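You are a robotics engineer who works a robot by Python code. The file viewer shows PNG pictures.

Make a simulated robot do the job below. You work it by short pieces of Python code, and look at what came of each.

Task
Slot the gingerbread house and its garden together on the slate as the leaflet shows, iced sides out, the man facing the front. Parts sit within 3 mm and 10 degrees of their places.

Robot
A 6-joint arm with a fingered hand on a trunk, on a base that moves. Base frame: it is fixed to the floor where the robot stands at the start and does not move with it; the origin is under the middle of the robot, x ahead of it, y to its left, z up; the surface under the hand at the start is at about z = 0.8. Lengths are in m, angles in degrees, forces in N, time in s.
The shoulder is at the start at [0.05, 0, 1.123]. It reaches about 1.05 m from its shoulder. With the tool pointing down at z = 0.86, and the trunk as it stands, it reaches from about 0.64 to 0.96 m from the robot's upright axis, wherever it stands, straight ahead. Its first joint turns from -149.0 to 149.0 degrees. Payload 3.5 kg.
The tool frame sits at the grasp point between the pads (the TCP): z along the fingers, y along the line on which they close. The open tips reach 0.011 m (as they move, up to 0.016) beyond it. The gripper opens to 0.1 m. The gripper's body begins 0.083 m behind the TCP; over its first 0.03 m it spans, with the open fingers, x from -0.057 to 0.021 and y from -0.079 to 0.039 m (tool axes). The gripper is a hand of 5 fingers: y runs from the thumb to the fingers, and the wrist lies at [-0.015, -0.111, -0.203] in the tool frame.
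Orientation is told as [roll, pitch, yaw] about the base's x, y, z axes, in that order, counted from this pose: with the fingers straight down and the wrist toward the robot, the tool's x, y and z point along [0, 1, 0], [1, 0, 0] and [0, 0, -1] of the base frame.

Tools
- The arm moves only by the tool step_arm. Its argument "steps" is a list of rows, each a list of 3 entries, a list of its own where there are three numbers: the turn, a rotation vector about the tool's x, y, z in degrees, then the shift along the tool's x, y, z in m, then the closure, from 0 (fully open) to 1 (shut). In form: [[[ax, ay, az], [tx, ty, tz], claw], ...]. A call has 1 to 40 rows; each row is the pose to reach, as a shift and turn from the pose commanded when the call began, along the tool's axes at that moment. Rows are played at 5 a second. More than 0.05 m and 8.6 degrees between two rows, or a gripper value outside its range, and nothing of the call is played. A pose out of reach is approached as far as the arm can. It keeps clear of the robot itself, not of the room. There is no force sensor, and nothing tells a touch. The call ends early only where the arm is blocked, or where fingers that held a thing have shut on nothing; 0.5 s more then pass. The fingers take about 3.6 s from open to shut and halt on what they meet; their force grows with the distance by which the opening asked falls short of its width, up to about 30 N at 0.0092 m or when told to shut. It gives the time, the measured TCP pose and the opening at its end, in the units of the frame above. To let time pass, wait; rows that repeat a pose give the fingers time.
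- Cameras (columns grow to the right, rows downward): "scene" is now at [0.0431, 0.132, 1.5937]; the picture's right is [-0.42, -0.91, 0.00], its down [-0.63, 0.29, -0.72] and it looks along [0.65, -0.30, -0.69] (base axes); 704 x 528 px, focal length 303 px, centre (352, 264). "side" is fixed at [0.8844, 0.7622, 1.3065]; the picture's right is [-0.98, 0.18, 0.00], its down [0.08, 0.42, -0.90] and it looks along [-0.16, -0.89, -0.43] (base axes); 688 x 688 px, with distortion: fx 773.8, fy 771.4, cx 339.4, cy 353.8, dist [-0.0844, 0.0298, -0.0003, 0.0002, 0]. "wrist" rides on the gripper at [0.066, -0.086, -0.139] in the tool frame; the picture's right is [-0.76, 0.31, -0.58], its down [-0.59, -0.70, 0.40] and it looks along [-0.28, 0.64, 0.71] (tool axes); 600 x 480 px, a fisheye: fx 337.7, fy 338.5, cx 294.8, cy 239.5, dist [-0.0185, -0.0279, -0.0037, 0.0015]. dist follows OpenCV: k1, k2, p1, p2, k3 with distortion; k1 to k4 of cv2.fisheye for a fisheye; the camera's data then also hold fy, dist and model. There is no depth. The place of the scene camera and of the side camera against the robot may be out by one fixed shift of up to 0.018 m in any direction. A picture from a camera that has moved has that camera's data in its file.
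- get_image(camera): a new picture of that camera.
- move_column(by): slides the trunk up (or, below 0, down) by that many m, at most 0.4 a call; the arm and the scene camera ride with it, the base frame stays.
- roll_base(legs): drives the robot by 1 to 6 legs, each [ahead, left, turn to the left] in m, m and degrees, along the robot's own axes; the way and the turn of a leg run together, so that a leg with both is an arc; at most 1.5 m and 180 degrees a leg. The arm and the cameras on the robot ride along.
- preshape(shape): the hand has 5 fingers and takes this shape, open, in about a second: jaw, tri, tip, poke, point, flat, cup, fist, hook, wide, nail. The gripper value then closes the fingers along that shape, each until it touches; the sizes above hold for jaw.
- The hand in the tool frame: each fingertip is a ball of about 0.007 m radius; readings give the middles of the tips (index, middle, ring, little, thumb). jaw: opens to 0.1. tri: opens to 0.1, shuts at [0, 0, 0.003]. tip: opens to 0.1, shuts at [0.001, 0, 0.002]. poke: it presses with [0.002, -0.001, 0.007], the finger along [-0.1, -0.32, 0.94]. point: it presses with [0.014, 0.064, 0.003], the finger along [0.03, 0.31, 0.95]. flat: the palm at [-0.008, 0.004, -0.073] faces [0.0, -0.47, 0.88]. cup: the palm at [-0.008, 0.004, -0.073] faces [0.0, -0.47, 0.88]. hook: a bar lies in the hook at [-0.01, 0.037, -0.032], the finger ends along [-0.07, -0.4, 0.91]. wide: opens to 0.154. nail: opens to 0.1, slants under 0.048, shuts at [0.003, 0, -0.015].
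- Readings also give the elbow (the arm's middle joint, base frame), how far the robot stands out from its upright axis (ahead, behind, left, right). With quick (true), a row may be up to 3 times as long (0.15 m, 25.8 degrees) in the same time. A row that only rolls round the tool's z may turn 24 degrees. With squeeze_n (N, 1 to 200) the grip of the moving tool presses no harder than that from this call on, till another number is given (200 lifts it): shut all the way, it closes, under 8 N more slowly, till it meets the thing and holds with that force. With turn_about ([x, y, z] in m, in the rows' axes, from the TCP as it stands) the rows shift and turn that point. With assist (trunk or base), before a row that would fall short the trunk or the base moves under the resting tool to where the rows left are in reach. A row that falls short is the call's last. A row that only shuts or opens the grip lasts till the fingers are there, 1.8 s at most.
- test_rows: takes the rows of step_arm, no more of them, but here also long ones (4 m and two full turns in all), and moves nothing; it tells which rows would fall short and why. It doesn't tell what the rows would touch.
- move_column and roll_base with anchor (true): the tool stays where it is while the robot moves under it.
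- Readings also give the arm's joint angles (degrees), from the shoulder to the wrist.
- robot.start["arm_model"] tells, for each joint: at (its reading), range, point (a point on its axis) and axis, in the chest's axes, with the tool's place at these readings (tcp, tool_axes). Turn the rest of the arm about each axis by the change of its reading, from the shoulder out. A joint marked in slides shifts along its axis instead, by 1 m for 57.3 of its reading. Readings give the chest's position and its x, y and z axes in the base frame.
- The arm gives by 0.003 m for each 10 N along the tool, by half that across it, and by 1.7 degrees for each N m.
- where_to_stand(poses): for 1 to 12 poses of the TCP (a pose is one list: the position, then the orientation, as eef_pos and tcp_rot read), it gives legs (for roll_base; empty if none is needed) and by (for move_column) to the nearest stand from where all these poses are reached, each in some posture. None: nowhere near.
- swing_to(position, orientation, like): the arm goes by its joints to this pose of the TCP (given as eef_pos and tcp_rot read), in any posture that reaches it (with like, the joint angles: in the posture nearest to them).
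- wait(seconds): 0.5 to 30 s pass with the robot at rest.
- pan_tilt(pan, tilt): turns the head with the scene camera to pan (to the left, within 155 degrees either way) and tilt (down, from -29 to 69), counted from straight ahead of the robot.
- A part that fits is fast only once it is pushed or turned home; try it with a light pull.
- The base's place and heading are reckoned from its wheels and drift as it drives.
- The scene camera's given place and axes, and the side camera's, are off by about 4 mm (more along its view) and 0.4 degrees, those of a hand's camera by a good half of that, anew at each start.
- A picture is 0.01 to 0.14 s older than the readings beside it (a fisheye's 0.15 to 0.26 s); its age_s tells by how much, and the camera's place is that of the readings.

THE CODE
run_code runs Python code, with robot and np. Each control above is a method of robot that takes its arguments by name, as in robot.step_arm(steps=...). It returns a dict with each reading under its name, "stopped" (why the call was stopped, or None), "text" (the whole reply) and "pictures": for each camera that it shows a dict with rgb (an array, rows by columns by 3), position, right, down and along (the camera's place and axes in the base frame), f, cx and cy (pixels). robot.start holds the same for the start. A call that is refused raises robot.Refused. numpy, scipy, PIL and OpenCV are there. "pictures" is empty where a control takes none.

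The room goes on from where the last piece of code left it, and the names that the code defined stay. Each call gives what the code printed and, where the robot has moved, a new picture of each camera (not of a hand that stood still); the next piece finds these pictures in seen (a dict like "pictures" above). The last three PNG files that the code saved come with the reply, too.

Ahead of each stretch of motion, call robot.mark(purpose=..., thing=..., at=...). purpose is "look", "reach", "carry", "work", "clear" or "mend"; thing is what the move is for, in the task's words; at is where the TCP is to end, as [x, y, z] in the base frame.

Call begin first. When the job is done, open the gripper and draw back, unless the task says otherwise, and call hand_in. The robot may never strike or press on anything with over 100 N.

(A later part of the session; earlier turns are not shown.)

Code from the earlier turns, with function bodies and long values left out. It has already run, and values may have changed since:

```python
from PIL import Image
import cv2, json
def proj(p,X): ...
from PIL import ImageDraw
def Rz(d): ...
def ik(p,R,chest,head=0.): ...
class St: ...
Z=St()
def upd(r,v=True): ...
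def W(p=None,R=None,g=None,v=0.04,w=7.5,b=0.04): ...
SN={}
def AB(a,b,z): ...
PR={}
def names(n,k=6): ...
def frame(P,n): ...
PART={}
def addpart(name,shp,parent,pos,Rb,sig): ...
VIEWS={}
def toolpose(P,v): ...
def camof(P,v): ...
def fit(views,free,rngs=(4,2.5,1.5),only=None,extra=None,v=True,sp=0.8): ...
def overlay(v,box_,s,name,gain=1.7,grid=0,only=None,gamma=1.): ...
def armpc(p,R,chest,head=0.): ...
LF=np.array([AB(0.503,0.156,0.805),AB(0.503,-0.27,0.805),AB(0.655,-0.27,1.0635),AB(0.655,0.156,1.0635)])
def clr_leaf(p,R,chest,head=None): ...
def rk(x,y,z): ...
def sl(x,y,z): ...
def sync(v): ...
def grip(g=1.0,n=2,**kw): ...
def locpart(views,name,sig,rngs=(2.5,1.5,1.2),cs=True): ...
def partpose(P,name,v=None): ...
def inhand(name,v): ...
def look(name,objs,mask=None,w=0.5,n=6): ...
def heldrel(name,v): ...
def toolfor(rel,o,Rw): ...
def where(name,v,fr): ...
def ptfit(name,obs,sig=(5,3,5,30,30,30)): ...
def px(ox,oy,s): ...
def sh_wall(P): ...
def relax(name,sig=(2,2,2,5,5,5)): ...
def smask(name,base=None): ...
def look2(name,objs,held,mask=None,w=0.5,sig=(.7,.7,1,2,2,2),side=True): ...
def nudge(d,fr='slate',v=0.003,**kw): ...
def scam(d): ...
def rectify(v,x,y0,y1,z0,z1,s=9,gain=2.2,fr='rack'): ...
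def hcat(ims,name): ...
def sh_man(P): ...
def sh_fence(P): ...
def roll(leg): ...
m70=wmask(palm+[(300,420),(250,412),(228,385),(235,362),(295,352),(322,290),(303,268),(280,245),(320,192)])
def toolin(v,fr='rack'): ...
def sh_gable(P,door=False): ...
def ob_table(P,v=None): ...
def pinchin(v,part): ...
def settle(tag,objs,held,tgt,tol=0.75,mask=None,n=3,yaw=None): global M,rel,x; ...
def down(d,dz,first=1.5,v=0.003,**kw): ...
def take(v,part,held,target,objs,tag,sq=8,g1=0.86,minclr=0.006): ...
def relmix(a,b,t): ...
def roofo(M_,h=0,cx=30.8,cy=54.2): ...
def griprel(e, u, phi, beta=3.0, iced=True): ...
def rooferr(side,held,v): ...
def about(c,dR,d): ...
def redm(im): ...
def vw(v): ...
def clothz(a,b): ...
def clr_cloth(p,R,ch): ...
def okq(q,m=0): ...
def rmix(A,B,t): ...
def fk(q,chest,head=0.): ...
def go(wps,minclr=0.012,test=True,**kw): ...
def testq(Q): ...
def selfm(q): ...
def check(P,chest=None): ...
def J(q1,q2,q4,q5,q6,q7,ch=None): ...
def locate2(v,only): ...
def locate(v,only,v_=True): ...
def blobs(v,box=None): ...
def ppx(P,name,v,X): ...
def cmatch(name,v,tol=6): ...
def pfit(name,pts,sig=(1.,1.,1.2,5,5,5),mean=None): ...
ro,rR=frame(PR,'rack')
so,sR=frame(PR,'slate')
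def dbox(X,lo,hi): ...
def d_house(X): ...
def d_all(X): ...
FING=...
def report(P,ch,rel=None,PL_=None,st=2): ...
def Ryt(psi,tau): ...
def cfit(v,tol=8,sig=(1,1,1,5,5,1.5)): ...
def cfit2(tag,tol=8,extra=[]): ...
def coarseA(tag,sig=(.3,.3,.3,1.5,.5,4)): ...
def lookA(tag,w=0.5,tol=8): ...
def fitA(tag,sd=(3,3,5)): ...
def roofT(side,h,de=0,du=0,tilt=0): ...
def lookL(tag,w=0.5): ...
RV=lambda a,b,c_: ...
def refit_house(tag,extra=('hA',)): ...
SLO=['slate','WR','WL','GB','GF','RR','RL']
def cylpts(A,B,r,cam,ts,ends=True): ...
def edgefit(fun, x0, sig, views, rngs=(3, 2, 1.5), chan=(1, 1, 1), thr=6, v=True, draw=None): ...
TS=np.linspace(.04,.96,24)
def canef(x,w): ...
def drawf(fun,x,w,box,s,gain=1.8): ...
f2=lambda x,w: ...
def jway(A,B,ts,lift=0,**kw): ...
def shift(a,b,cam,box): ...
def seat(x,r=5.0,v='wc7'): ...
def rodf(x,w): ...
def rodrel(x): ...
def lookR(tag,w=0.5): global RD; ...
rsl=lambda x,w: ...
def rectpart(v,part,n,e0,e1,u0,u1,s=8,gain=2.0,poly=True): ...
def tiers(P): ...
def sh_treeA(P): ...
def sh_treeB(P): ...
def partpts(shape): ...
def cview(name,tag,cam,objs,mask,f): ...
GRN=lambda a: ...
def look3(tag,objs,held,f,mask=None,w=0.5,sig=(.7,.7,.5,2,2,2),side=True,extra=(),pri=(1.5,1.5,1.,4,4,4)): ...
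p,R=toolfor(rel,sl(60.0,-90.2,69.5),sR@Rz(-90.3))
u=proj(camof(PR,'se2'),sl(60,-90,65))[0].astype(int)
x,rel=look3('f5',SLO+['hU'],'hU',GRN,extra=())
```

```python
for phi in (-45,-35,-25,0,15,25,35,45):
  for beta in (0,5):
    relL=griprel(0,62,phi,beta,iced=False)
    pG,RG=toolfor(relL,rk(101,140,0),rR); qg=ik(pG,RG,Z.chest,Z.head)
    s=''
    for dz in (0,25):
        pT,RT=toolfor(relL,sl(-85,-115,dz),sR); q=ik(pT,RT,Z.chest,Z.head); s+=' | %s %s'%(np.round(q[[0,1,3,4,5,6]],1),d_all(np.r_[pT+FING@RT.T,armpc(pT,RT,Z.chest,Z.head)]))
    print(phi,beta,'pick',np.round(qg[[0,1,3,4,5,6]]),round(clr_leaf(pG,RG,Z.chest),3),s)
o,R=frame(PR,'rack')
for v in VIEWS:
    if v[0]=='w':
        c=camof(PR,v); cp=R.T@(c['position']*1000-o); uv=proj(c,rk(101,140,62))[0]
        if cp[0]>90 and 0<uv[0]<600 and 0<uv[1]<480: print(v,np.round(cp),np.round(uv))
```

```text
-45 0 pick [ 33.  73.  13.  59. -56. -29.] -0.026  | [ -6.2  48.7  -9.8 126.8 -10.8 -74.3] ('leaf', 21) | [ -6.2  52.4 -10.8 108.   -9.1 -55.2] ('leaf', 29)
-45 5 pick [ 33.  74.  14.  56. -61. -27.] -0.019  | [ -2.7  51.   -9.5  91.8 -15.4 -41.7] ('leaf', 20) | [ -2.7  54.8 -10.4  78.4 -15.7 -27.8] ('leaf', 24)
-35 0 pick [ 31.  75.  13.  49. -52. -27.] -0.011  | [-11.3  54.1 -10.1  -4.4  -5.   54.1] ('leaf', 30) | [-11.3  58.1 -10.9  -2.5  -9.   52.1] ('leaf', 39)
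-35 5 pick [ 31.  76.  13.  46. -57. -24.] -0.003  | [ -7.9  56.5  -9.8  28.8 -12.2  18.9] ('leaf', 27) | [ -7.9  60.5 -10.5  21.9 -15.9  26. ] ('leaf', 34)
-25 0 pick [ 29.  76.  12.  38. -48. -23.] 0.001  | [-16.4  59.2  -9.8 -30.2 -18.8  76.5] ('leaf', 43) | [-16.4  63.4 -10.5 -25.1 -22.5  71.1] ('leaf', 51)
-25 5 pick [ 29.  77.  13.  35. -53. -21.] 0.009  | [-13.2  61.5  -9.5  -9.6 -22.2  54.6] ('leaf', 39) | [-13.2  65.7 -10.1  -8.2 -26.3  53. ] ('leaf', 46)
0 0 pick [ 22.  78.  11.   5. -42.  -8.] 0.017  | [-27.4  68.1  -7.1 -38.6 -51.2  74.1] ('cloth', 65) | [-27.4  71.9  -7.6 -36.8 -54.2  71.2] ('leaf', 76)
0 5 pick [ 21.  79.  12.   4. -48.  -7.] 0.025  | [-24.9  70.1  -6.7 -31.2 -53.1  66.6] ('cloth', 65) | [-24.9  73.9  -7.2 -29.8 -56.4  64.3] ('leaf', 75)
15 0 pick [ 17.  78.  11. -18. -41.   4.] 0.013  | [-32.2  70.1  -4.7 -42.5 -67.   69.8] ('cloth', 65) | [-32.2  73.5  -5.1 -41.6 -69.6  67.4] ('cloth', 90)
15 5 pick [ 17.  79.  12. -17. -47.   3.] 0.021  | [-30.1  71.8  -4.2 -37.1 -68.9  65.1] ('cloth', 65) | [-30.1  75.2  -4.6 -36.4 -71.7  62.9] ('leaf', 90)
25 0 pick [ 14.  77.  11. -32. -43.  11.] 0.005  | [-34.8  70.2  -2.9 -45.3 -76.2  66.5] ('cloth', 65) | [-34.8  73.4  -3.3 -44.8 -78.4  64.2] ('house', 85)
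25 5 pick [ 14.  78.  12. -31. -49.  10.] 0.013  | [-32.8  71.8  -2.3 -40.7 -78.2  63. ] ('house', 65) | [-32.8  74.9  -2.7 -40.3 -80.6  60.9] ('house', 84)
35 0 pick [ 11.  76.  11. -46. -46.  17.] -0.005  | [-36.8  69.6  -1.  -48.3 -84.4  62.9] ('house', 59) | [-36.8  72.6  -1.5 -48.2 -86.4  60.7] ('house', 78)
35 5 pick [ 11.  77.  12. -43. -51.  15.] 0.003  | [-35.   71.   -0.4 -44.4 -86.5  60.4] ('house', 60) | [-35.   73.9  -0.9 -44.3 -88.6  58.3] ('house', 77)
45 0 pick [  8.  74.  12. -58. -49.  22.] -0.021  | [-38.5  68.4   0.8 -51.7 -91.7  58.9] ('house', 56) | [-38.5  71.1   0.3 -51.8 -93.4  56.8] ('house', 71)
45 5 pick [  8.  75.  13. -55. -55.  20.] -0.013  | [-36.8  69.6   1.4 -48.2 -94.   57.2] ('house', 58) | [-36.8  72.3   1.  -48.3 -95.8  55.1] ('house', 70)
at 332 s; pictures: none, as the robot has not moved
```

```python
print([ (j.get('range')) for j in robot.start['arm_model']['joints']] if 'joints' in robot.start['arm_model'] else robot.start['arm_model'])
for dzc in (0.05,0.07,0.09):
  ch=Z.chest+[0,0,dzc]
  for phi in (30,35,40):
    for beta in (2,):
        relL=griprel(0,62,phi,beta,iced=False)
        pG,RG=toolfor(relL,rk(101,140,0),rR); qg=ik(pG,RG,ch,Z.head); s=''
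        for dz in (0,25):
            pT,RT=toolfor(relL,sl(-85,-115,dz),sR); q=ik(pT,RT,ch,Z.head); s+=' | %s'%(np.round(q[[1,3,5,6]],1))
        print(dzc,phi,beta,'pick',np.round(qg[[1,3]]),round(clr_leaf(pG,RG,ch),3),s)
  for nm,pos,u,tp,yws in (('fence',(54.4,-105),28,(-95,75),(0,180)),('man',(55,20),54,(-40,-65),(180,))):
    print('  ',nm,[(b,round(clr_leaf(*toolfor(griprel(0,u,0,b,iced=False),rk(*pos,0),rR),ch),3)) for b in (0,3,6,9,12)])
    for yw in yws:
        pT,RT=toolfor(griprel(0,u,0,2,iced=False),sl(*tp,0),sR@Rz(yw)); q=ik(pT,RT,ch,Z.head); print('     place',yw,np.round(q,1),round(selfm(q)),d_all(np.r_[pT+FING@RT.T,armpc(pT,RT,ch,Z.head)]))
```

```text
{'at': [-33.09, 105.28, 0.0, 9.27, -19.97, -73.97, 33.23], 'range': [[-147.0, 147.0], [38.0, 138.0], [0.0, 0.0], [0.0, 19.0], [-164.0, 164.0], [-115.0, 115.0], [-172.0, 172.0]], 'point': [[0.0493, -0.0015, -0.1297], [0.0492, -0.0017, 0.0003], [0.3401, 0.1878, 0.0957], [0.487, 0.2834, 0.1438], [0.487, 0.2834, 0.1438], [0.5678, 0.3361, 0.1703], [0.607, 0.3362, 0.1184]], 'axis': [[0.0007, 0.0015, -1.0], [0.5459, -0.8379, -0.0009], [0.0, 0.0, 0.0], [0.8081, 0.5262, 0.2648], [0.8081, 0.5262, 0.2648], [0.4375, -0.8371, 0.3285], [0.6023, 0.0016, -0.7982]], 'slides': [False, False, False, True, False, False, False], 'tcp': [0.6792, 0.3515, -0.0325], 'tool_axes': [[-0.0001, 1.0, 0.0019], [1.0, 0.0001, 0.0007], [0.0007, 0.0019, -1.0]]}
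0.05 30 2 pick [73. 12.] 0.016  | [ 64.8  -0.6 -77.1  67.7] | [ 67.7  -1.2 -79.1  65.6]
0.05 35 2 pick [72. 12.] 0.01  | [ 64.6   0.3 -81.4  65.9] | [ 67.3  -0.3 -83.3  63.9]
0.05 40 2 pick [72. 13.] 0.006  | [ 64.2   1.3 -85.5  64.1] | [ 66.9   0.7 -87.2  62.1]
   fence [(0, np.float64(0.004)), (3, np.float64(0.009)), (6, np.float64(0.015)), (9, np.float64(0.02)), (12, np.float64(0.025))]
     place 0 [-40.7  66.7   0.    3.4 -38.5 -58.1  85.6] 62 ('house', 1)
     place 180 [ -24.1   71.3    0.    10.6   26.4  -94.7 -132.7] 25 ('house', -4)
   man [(0, np.float64(0.019)), (3, np.float64(0.025)), (6, np.float64(0.031)), (9, np.float64(0.036)), (12, np.float64(0.041))]
     place 180 [ -10.8   71.9    0.     6.9   20.7 -100.3 -144.2] 20 ('house', 31)
0.07 30 2 pick [71. 12.] 0.022  | [ 62.7  -0.1 -75.6  69.3] | [ 65.4  -0.8 -77.5  67.3]
0.07 35 2 pick [71. 13.] 0.015  | [ 62.5   0.8 -80.   67.5] | [ 65.1   0.2 -81.8  65.5]
0.07 40 2 pick [70. 13.] 0.011  | [ 62.2   1.8 -84.1  65.6] | [ 64.8   1.1 -85.8  63.7]
   fence [(0, np.float64(0.008)), (3, np.float64(0.015)), (6, np.float64(0.021)), (9, np.float64(0.026)), (12, np.float64(0.031))]
     place 0 [-40.7  64.8   0.    3.8 -39.3 -56.6  87. ] 63 ('house', 1)
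     place 180 [ -24.1   69.7    0.    10.9   26.4  -93.3 -133.5] 27 ('house', -4)
   man [(0, np.float64(0.024)), (3, np.float64(0.03)), (6, np.float64(0.036)), (9, np.float64(0.042)), (12, np.float64(0.047))]
     place 180 [ -10.8   70.1    0.     7.3   20.6  -98.6 -144.8] 21 ('house', 31)
0.09 30 2 pick [70. 13.] 0.027  | [ 60.6   0.4 -74.2  70.9] | [ 63.2  -0.3 -76.   68.9]
0.09 35 2 pick [69. 13.] 0.02  | [ 60.5   1.4 -78.6  69. ] | [ 63.    0.7 -80.3  67.1]
0.09 40 2 pick [69. 13.] 0.016  | [ 60.3   2.3 -82.9  67.1] | [ 62.7   1.7 -84.5  65.2]
   fence [(0, np.float64(0.013)), (3, np.float64(0.02)), (6, np.float64(0.026)), (9, np.float64(0.032)), (12, np.float64(0.037))]
     place 0 [-40.7  62.9   0.    4.4 -40.1 -55.2  88.5] 65 ('house', 1)
     place 180 [ -24.1   68.1    0.    11.4   26.3  -91.9 -134.2] 28 ('house', -4)
   man [(0, np.float64(0.029)), (3, np.float64(0.035)), (6, np.float64(0.042)), (9, np.float64(0.047)), (12, np.float64(0.052))]
     place 180 [ -10.8   68.3    0.     7.7   20.5  -97.  -145.4] 23 ('house', 31)
at 332 s; pictures: none, as the robot has not moved
```

```python
nudge([-0.2,-0.4,-0.9],v=0.001)
robot.mark(purpose='clear',thing='tree half with the bottom slot',at=(Z.p+[0,0,0.08]).tolist())
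grip(0.76,1)
c0=Z.chest.copy(); r=robot.move_column(by=0.08); upd(r); Z.p=Z.p+(Z.chest-c0); print(r['stopped'],Z.chest-c0)
addpart('TB','treeB','slate',(60,-90,0),Rz(-90),(1,1,1,1.5,1.5,3)); SLO.append('TB')
look('f6',SLO,m70); cview('wf6g','f6','wrist',SLO,m70,GRN); cview('sf6g','f6','side',SLO,smask('f6'),GRN)
relax('TA',(.7,.7,.5,1,1.5,1.5)); locpart(['wf6g'],'TB',[.7,.7,0,0,1,2]); fit(['wf6g','sf6g'],names('TA_')+names('TB_'),rngs=(1.5,1.2),only=['TA','TB']); where('TA','wf6','slate'); where('TB','wf6','slate'); sync('wf6')
overlay('wf6',(130,230,400,430),4,'a.png')
print(TS)
```

```text
rows 2 ok True qmin [ -16.8   79.     0.     7.6  -24.7 -103.6  134.7] qmax [ -16.8   79.     0.     7.6  -24.7 -103.5  134.7] leaf clr 0.124 at 1 self 16.4
t 332.8 stopped None pos [0.7432, -0.0131, 0.8881] [0.7, 2.3, -118.7] gap 0.0039 q [-16.3, 79.2, 0.0, 7.6, -24.9, -103.5, 134.3] chest [0.1507, -0.0801, 1.2109] err mm [ 0.9 -2.9  1.1] deg [-0.11 -0.17 -0.03]
t 334.6 stopped None pos [0.7418, -0.0127, 0.8879] [0.7, 2.3, -118.7] gap 0.0247 q [-16.3, 79.2, 0.0, 7.5, -24.9, -103.4, 134.4] chest [0.1508, -0.0802, 1.2109] err mm [-0.5 -2.5  0.9] deg [-0.11 -0.17 -0.03]
[[0.0001, 0.0187, 0.0031], [-0.0076, -0.0122, -0.035], [-0.0232, -0.0172, -0.041], [-0.0332, -0.0161, -0.05], [0.0006, -0.0199, 0.0015]]
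t 335.4 stopped None pos [0.7433, -0.0136, 0.8923] [0.7, 2.3, -118.7] gap 0.0248 q [-16.3, 79.1, 0.0, 7.5, -24.9, -103.4, 134.4] chest [0.15, -0.0798, 1.2139] err mm [ 1.  -3.4  5.3] deg [-0.11 -0.17 -0.03]
None [-0.0008  0.0004  0.003 ]
gap 0.0248 [[0.0001, 0.0187, 0.0031], [-0.0082, -0.0122, -0.0333], [0.0006, -0.0199, 0.0015]]
coarse 0.58 -> 0.76 [-0.3  2.1 -1.4]
wf6 slate 253/261 0.24
vf6_0=-0.87(0.19)  vf6_1=2.40(0.27)  vf6_2=-0.70(0.32)  vf6_3=0.01(0.12)  vf6_4=0.04(0.12)  vf6_5=-0.07(0.06)
coarse 0.60 -> 0.62 [-0.4 -0.2 -0.2  1.4]
wf6g TB 112/147 0.32
TB_0=59.77(0.36)  TB_1=-90.33(0.38)  TB_2=0.43(0.82)  TB_3=0.07(0.27)  TB_4=-0.22(0.36)  TB_5=2.15(0.68)
wf6g TA 80/108 0.36|TB 108/148 0.37
sf6g TA 28/30 0.23|TB 41/61 0.34
TA in slate [ 59.52 -90.47   0.17] yaw,pitch,roll [-0.56 -0.18  0.16]
TB in slate [ 60.41 -89.77   0.85] yaw,pitch,roll [-88.11   0.22   0.5 ]
sync [ 0.7  -0.67  1.44] [-0.02  0.01 -0.  ]
[0.04 0.08 0.12 0.16 0.2  0.24 0.28 0.32 0.36 0.4  0.44 0.48 0.52 0.56 0.6  0.64 0.68 0.72 0.76 0.8  0.84 0.88 0.92 0.96]
at 336 s; pictures: scene, wrist, side, a.png
```

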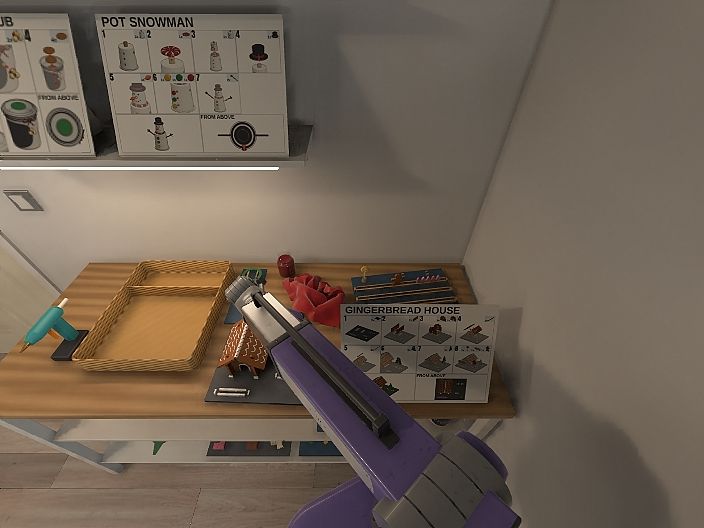

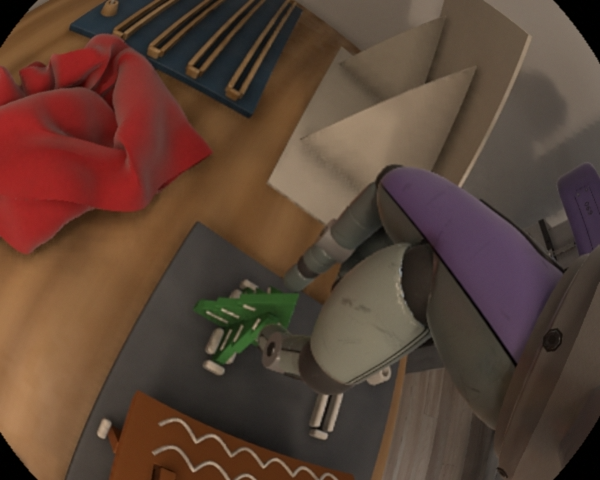

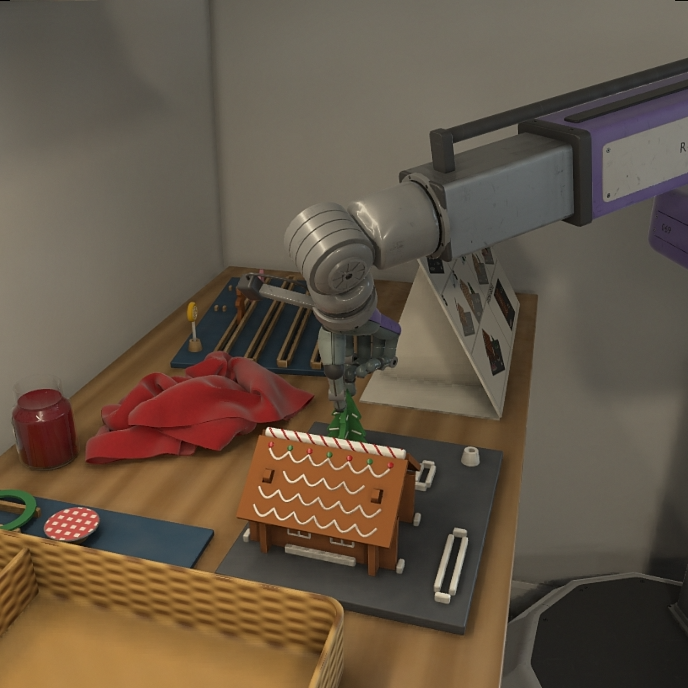

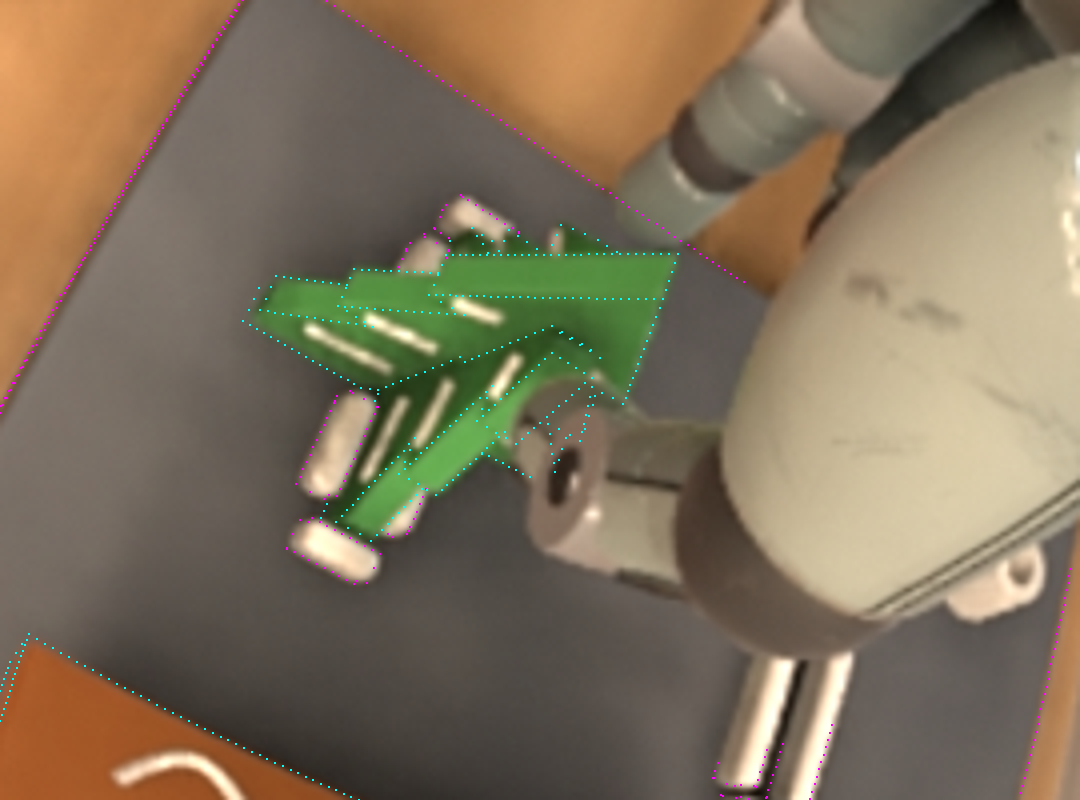

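```python
print(r['text'][-600:]); print(r['text'][:200])
import os; print(sorted(os.listdir('.'))); print(LF)
```

```text
p: 0.0248
shape: tip
fingertips: [[0.0001, 0.0187, 0.0031], [-0.0082, -0.0122, -0.0333], [-0.0232, -0.0172, -0.041], [-0.0327, -0.0161, -0.0484], [0.0006, -0.0199, 0.0015]]
joint angles: [-16.3, 79.1, 0.0, 7.5, -24.9, -103.4, 134.4]
elbow: [0.6801, 0.0601, 1.1182]
out of reach, approached as far as the arm can: row 1
trunk travel left (down, up): [-0.71, 0.0]
robot x, y, heading: [0.1519, -0.0809, -0.4]
stands out: [0.716, 0.336, 0.315, 0.317]
chest position: [0.15, -0.0798, 1.2139]
chest axes: [[1.0, -0.0044, -0.0008], [0.0044, 1.0, -0.001], [0.0008, 0.001, 1.0]]
head pan, tilt: [-24.9, 44.0]
clock: 335.4
eef_pos: [0.7433, -0.0136, 0.8923]
tcp_rot: [0.7, 2.3, -118.7]
finger_gap: 0.0248
shape: tip
fingertips: [[0.0001, 0.0187, 0.0031], [-0.0082, -0.0122, -0.0333], [-0.0232, -0.0172, -0.041]
['.link', '.mark', '.new', '.shown', 'a.png', 'b.png', 'c.png', 'lf.png', 'now.json', 'o1.png', 'o2.png', 'o3.png', 'pics', 'printed.txt', 't.png', 't1.png', 't12.png', 't2.png', 't6.png', 't9.png']
[[ 0.5218 -0.0712  0.805 ]
 [ 0.3418 -0.4573  0.805 ]
 [ 0.4795 -0.5215  1.0635]
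 [ 0.6596 -0.1354  1.0635]]
at 336 s; pictures: none, as the robot has not moved
```

```python
im=Image.open('lf.png'); print(im.size); im.save('a.png')
c=LF.mean(0); nrm=np.cross(LF[1]-LF[0],LF[3]-LF[0]); nrm/=np.linalg.norm(nrm)
for t,d in SN.items():
    for cam in ('wrist','scene'):
        if cam in d:
            p=d[cam]; dv=p['position']-c; u=proj(p,c)[0]
            if dv@nrm>0.1 and np.linalg.norm(dv)<0.62 and 0<u[0]<600 and 0<u[1]<480: print(t,cam,round(np.linalg.norm(dv),2),round(dv@nrm,2),np.round(u))
```

```text
(1260, 805)
A wrist 0.29 0.14 [293. 222.]
B wrist 0.23 0.16 [ 57. 153.]
at 336 s; pictures: a.png
```

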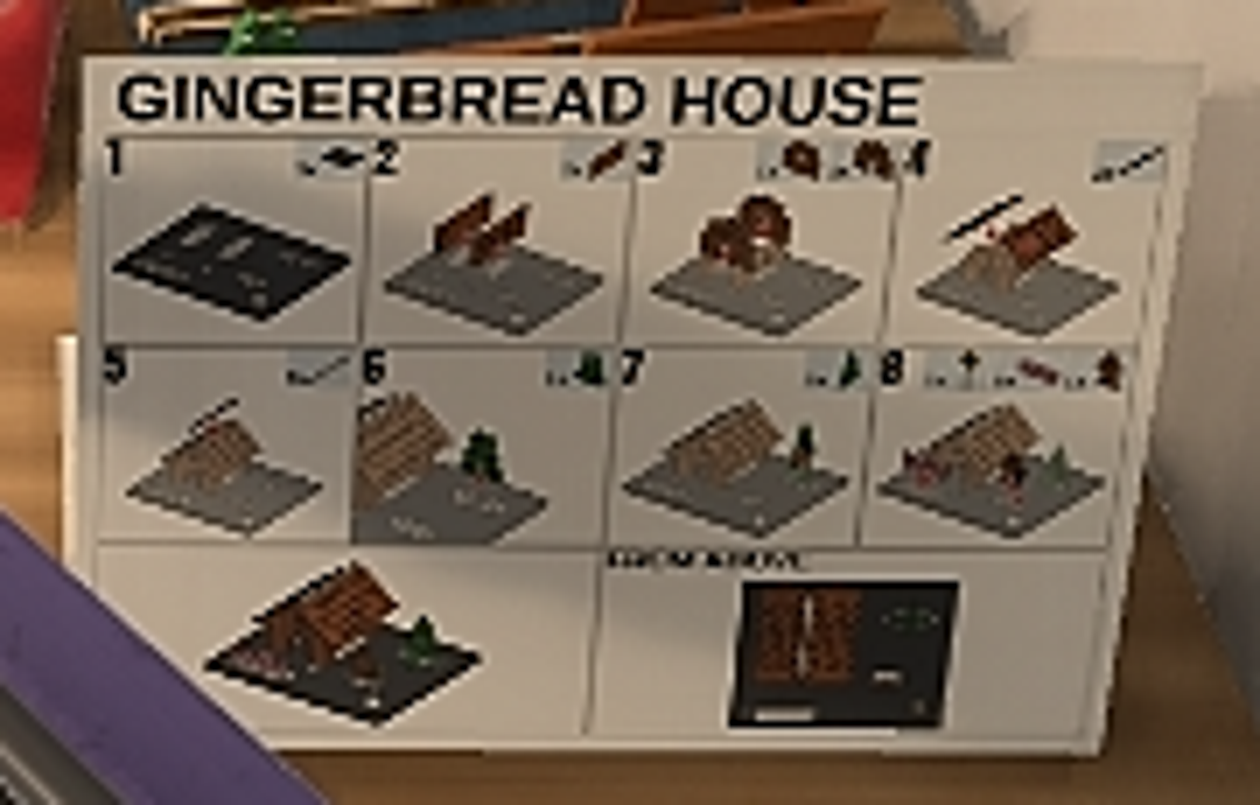

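```python
def rectleaf(p,Wd=1400):
    H_=int(Wd*np.linalg.norm(LF[3]-LF[0])/np.linalg.norm(LF[1]-LF[0])); u,v=np.meshgrid(np.linspace(0,1,Wd),np.linspace(0,1,H_))
    X=LF[3]+np.outer(u.ravel(),LF[2]-LF[3])+np.outer(v.ravel(),LF[0]-LF[3]); uv=proj(p,X).reshape(H_,Wd,2).astype(np.float32)
    a=cv2.remap(np.asarray(p['rgb'],np.float32),uv[...,0],uv[...,1],cv2.INTER_CUBIC); return Image.fromarray(np.clip(255*(np.maximum(a,0)*1.3/255)**0.8,0,255).astype(np.uint8))
rectleaf(SN['A']['wrist']).save('a.png'); rectleaf(SN['B']['wrist']).save('b.png')
```

```text
at 336 s; pictures: a.png, b.png
```

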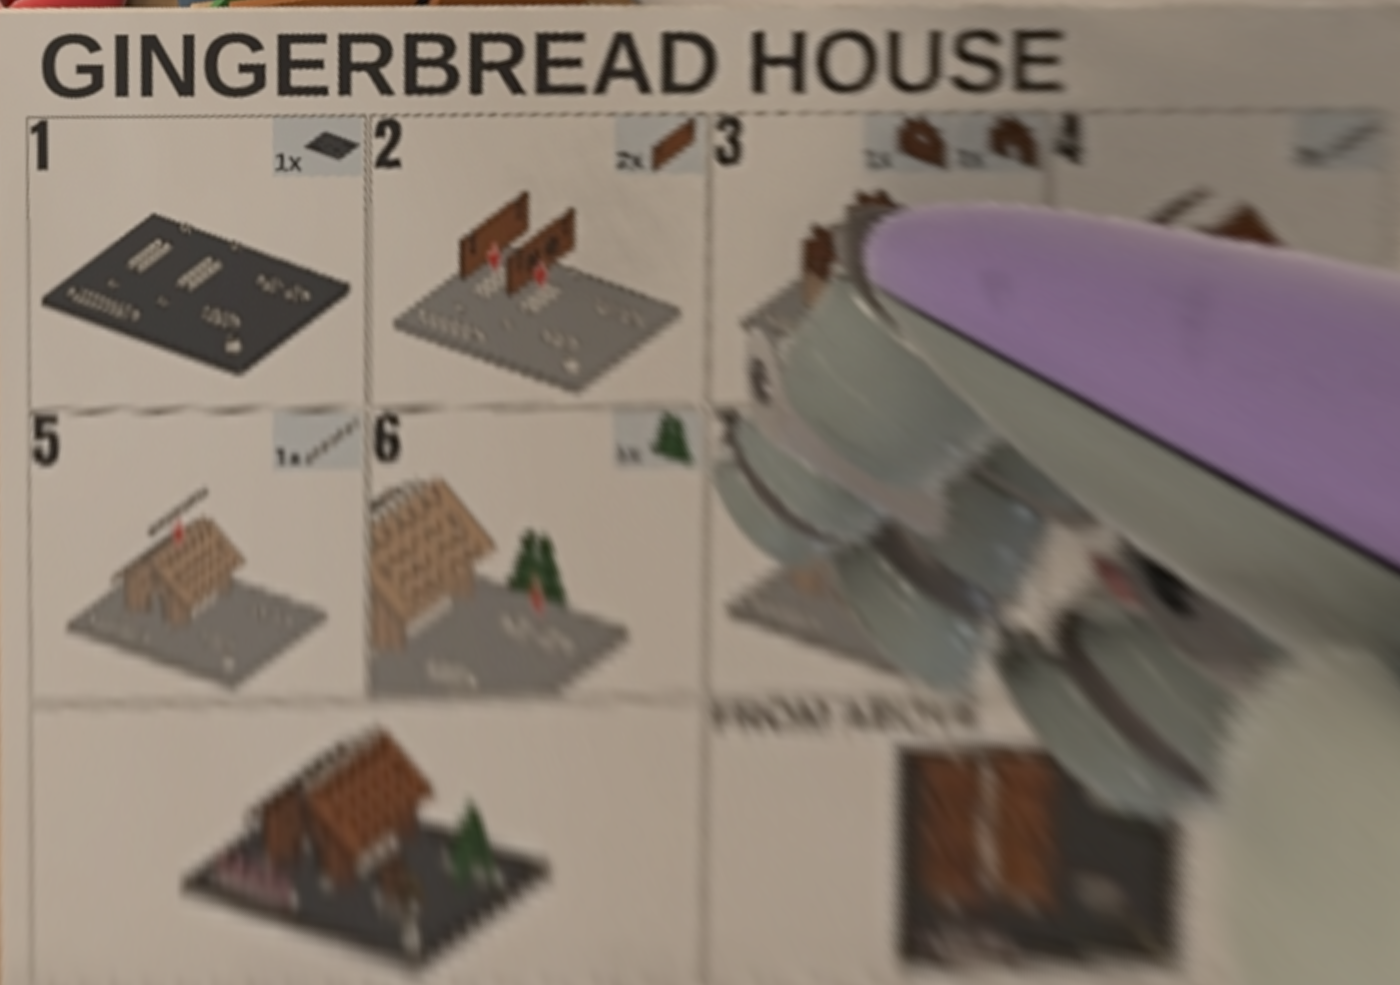

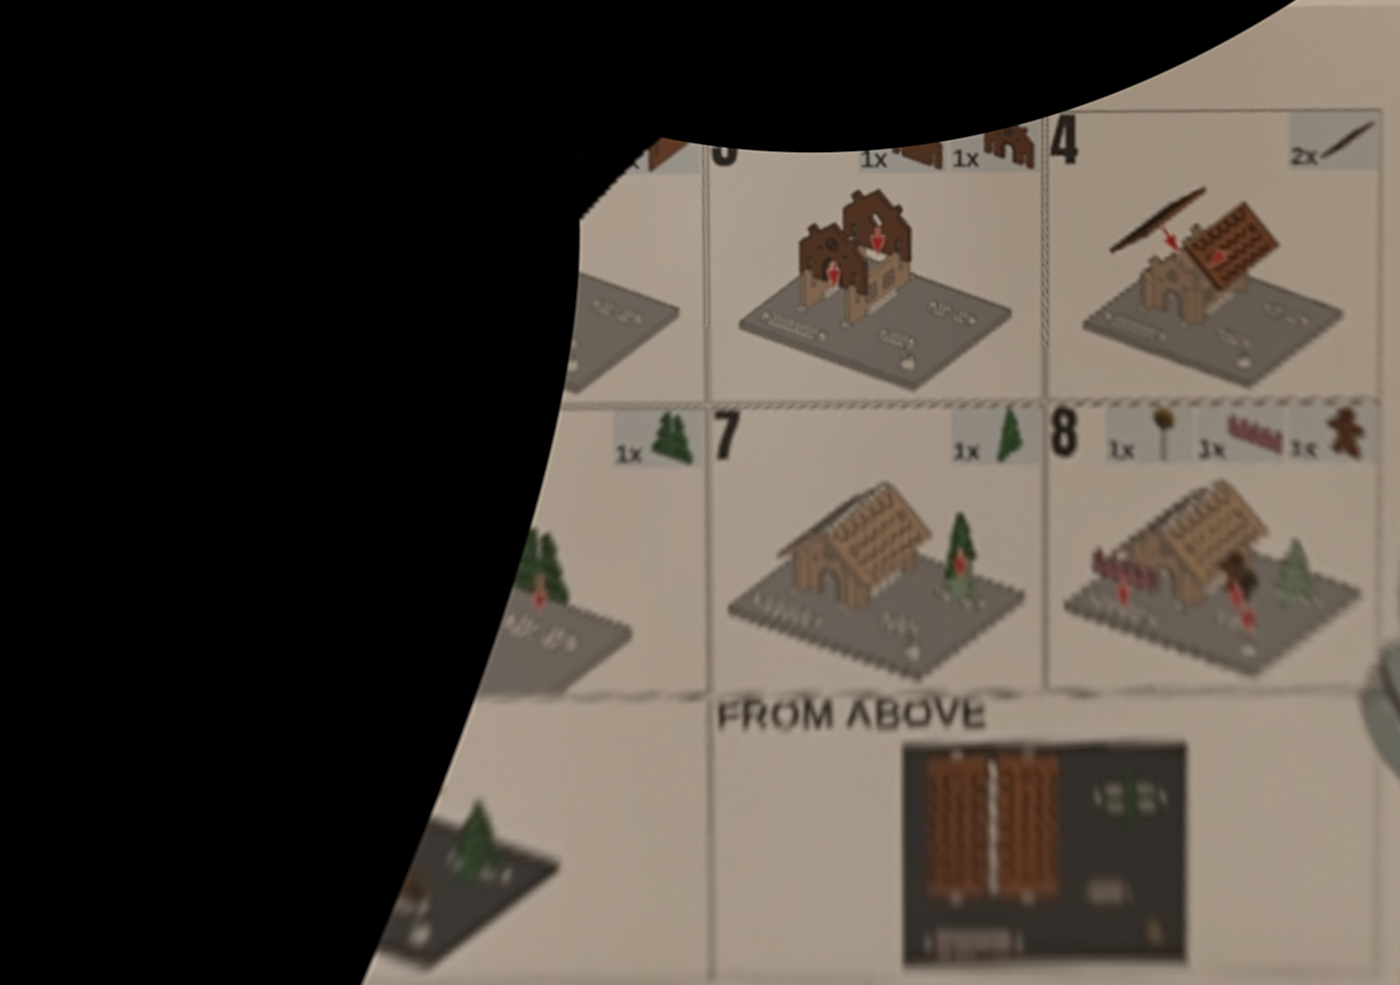

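```python
def leafcrop(p,box,s,gain=2.0,Wd=1400,H_=985):
    u,v=np.meshgrid(np.arange(box[0],box[2],1/s)/Wd,np.arange(box[1],box[3],1/s)/H_)
    X=LF[3]+np.outer(u.ravel(),LF[2]-LF[3])+np.outer(v.ravel(),LF[0]-LF[3]); uv=proj(p,X).reshape(*u.shape,2).astype(np.float32)
    a=cv2.remap(np.asarray(p['rgb'],np.float32),uv[...,0],uv[...,1],cv2.INTER_LANCZOS4); print(uv[0,0],uv[0,-1],uv[-1,0],uv[-1,-1]); return Image.fromarray(np.clip(a*gain,0,255).astype(np.uint8))
pB=SN['B']['wrist']
hcat([leafcrop(pB,(890,730,1200,980),3,3.0),leafcrop(pB,(1050,400,1390,690),2.6,2.0)],'a.png')
hcat([leafcrop(SN[t]['scene'],(890,700,1230,1000),2,3.0) for t in ('e2','e7','f2')],'b.png')
hcat([leafcrop(SN['A']['wrist'],(170,710,570,985),2.5,2.6),leafcrop(pB,(330,780,570,985),3.3,2.6)],'c.png')
```

```text
[136.1226 218.0621] [245.7115 221.6218] [136.0699 261.2099] [225.6937 261.5315]
[222.4243 127.9866] [361.349  150.4725] [196.3082 211.3048] [310.3331 216.8086]
[438.5718 373.3378] [475.8609 373.2892] [436.4248 401.849 ] [472.7886 401.7947]
[438.5638 373.3264] [475.852  373.2775] [436.4166 401.8367] [472.7794 401.782 ]
[438.678  373.3201] [475.9665 373.274 ] [436.5213 401.831 ] [472.8842 401.7784]
[101.9272 265.6542] [228.0848 260.1312] [105.5095 300.1322] [207.8065 293.1372]
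[-26.3467 225.5391] [ 32.729  226.2544] [ -6.9245 258.2416] [ 47.4933 260.2562]
at 336 s; pictures: a.png, c.png
```

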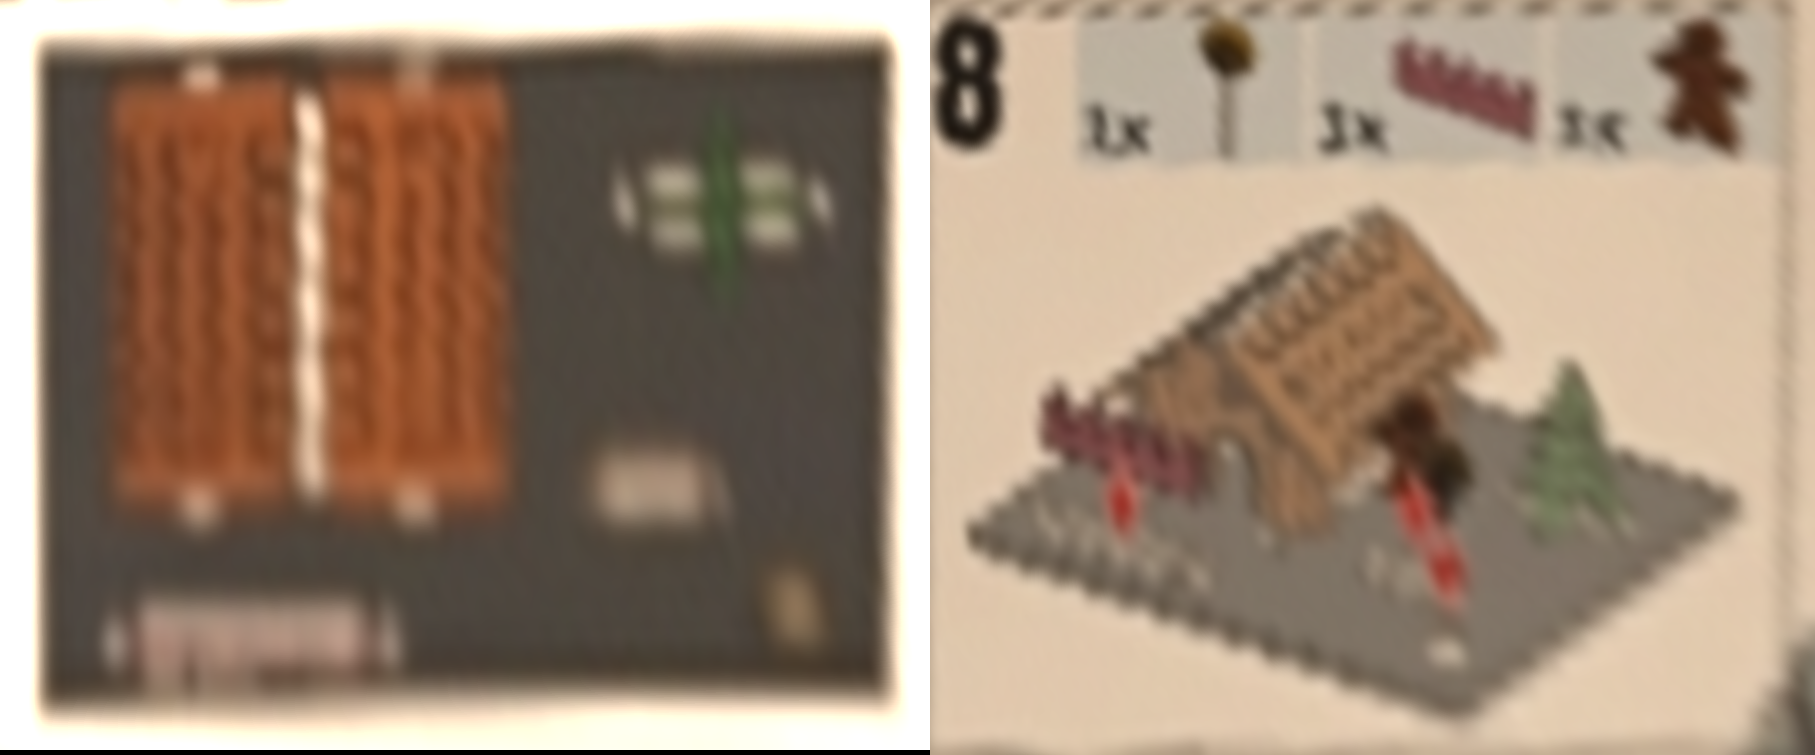

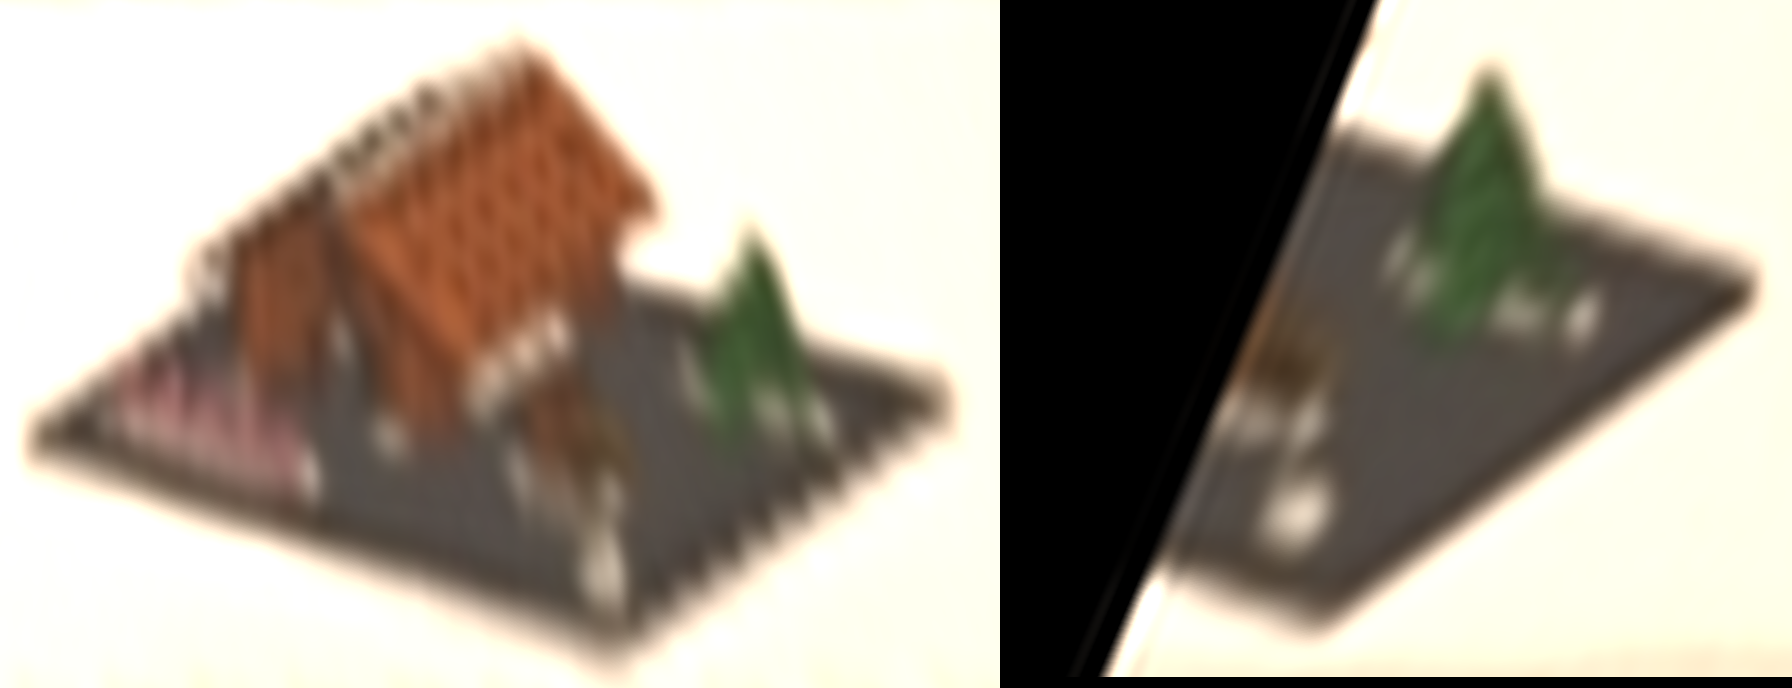

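```python
ea=AB(1,0,0)-AB(0,0,0); eb=AB(0,1,0)-AB(0,0,0)
def minbeta(pos,u,phi,ch,c=0.007):
    for b in range(-4,30):
        p,R=toolfor(griprel(0,u,phi,b,iced=False),rk(*pos,0),rR)
        if clr_leaf(p,R,ch)>=c: return b,round(ik(p,R,ch,Z.head)[3],1)
for da in (0,-0.06,-0.08,-0.10,-0.12,-0.15,-0.18):
    ch=Z.chest+da*ea; s=''
    for phi in (0,10,20,25,30):
        pT,RT=toolfor(griprel(0,62,phi,2,iced=False),sl(-85,-115,30),sR); s+=' | %d: %s q4 %.1f'%(phi,minbeta((101,140),62,phi,ch),ik(pT,RT,ch,Z.head)[3])
    print(da,'fence',[minbeta((54.4,-105),29,f,ch) for f in (-5,0,5)],'man',minbeta((55,20),55,0,ch),s)
```

```text
0 fence [(11, np.float64(14.9)), (10, np.float64(14.2)), (10, np.float64(13.8))] man (0, np.float64(9.7))  | 0: (-4, np.float64(10.1)) q4 -7.4 | 10: (-4, np.float64(10.0)) q4 -5.8 | 20: (-1, np.float64(10.6)) q4 -4.0 | 25: (1, np.float64(11.1)) q4 -3.1 | 30: (5, np.float64(12.0)) q4 -2.2
-0.06 fence [(13, np.float64(18.5)), (12, np.float64(17.8)), (12, np.float64(17.4))] man (2, np.float64(13.3))  | 0: (-3, np.float64(13.7)) q4 -5.2 | 10: (-2, np.float64(13.7)) q4 -3.7 | 20: (1, np.float64(14.3)) q4 -2.0 | 25: (3, np.float64(14.7)) q4 -1.2 | 30: (7, np.float64(15.6)) q4 -0.3
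-0.08 fence [(14, np.float64(19.8)), (13, np.float64(19.1)), (13, np.float64(18.7))] man (2, np.float64(14.5))  | 0: (-3, np.float64(14.8)) q4 -4.4 | 10: (-2, np.float64(14.8)) q4 -2.9 | 20: (1, np.float64(15.4)) q4 -1.3 | 25: (4, np.float64(16.0)) q4 -0.5 | 30: (8, np.float64(16.9)) q4 0.3
-0.1 fence [(15, np.float64(21.0)), (14, np.float64(20.4)), (14, np.float64(20.0))] man (3, np.float64(15.7))  | 0: (-2, np.float64(16.1)) q4 -3.5 | 10: (-1, np.float64(16.1)) q4 -2.1 | 20: (2, np.float64(16.7)) q4 -0.6 | 25: (5, np.float64(17.3)) q4 0.2 | 30: (9, np.float64(18.3)) q4 1.1
-0.12 fence [(16, np.float64(22.3)), (15, np.float64(21.7)), (15, np.float64(21.3))] man (3, np.float64(16.9))  | 0: (-2, np.float64(17.2)) q4 -2.7 | 10: (-1, np.float64(17.2)) q4 -1.3 | 20: (2, np.float64(17.8)) q4 0.2 | 25: (5, np.float64(18.4)) q4 1.0 | 30: (9, np.float64(19.4)) q4 1.8
-0.15 fence [(17, np.float64(24.2)), (16, np.float64(23.5)), (16, np.float64(23.1))] man (4, np.float64(18.7))  | 0: (-1, np.float64(19.1)) q4 -1.3 | 10: (0, np.float64(19.1)) q4 -0.0 | 20: (3, np.float64(19.7)) q4 1.4 | 25: (6, np.float64(20.3)) q4 2.2 | 30: (10, np.float64(21.2)) q4 3.0
-0.18 fence [(19, np.float64(26.2)), (18, np.float64(25.6)), (17, np.float64(25.0))] man (4, np.float64(20.4))  | 0: (0, np.float64(21.0)) q4 0.0 | 10: (0, np.float64(20.8)) q4 1.3 | 20: (4, np.float64(21.5)) q4 2.7 | 25: (7, np.float64(22.2)) q4 3.4 | 30: (11, np.float64(23.1)) q4 4.2
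at 336 s; pictures: none, as the robot has not moved
```

```python
def recttool(tag,x,s=5,gain=1.6,box=(-70,70,-130,20)):
    p,R=toolpose(PR,'w'+tag); Y,Zz=np.meshgrid(np.arange(box[1],box[0],-1/s),np.arange(box[2],box[3],1/s)); X=np.c_[np.full(Y.size,x),Y.ravel(),Zz.ravel()]@R.T+p
    c=camof(PR,'s0'); uv=proj(c,X/1000).reshape(*Y.shape,2).astype(np.float32); print(tag,'view dir in tool',np.round(R.T@(p/1000-c['position'])/np.linalg.norm(p/1000-c['position']),3))
    im=Image.fromarray(np.clip(cv2.remap(np.asarray(SN[tag]['side']['rgb'],np.float32),uv[...,0],uv[...,1],cv2.INTER_CUBIC)*gain,0,255).astype(np.uint8)); d=ImageDraw.Draw(im)
    for y in range(box[0],box[1]+1,10):
        d.text(((box[1]-y)*s,0),str(y),fill=(255,255,0))
        for z in range(box[2],box[3]+1,10): d.ellipse([(box[1]-y)*s-1,(z-box[2])*s-1,(box[1]-y)*s+1,(z-box[2])*s+1],fill=(255,255,0)); d.text((0,(z-box[2])*s),str(z),fill=(255,255,0))
    return im
hcat([recttool('f1',3,4),recttool('e8',3,4),recttool('e7',3,4)],'a.png')
hcat([recttool('e6',8,5),recttool('e2',8,5)],'b.png')
print(FING.min(0),FING.max(0)); 
for n in ('RR','RL','GF'):
    o,Rw=partpose(PR,n,'wf6'); X=(partpts(PART[n][0])*1000@Rw.T+o-so)@sR; print(n,np.round(X.min(0),1),np.round(X.max(0),1))
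print({k:round(float(v),2) for k,v in PR.items() if k[0] in 'fm' and len(k)<=3})
```

```text
f1 view dir in tool [-0.908  0.261  0.327]
e8 view dir in tool [-0.898  0.26   0.354]
e7 view dir in tool [-0.877  0.247  0.411]
e6 view dir in tool [-0.844  0.241  0.479]
e2 view dir in tool [-0.88   0.199  0.431]
[-0.057 -0.055 -0.11 ] [0.02  0.047 0.011]
RR [-44.1 -16.6  44.7] [106.6  53.5 104.8]
RL [-44.1  54.5  45.3] [106.4 125.4 104.7]
GF [-28.4  -1.5   0.4] [-18.3 110.6 100. ]
{'fx': -95.05, 'fy': 74.99, 'fl': 79.59, 'fs': 48.64, 'mx': -40.0, 'my': -65.01, 'ml': 34.75, 'ms': 22.96}
at 336 s; pictures: a.png, b.png
```

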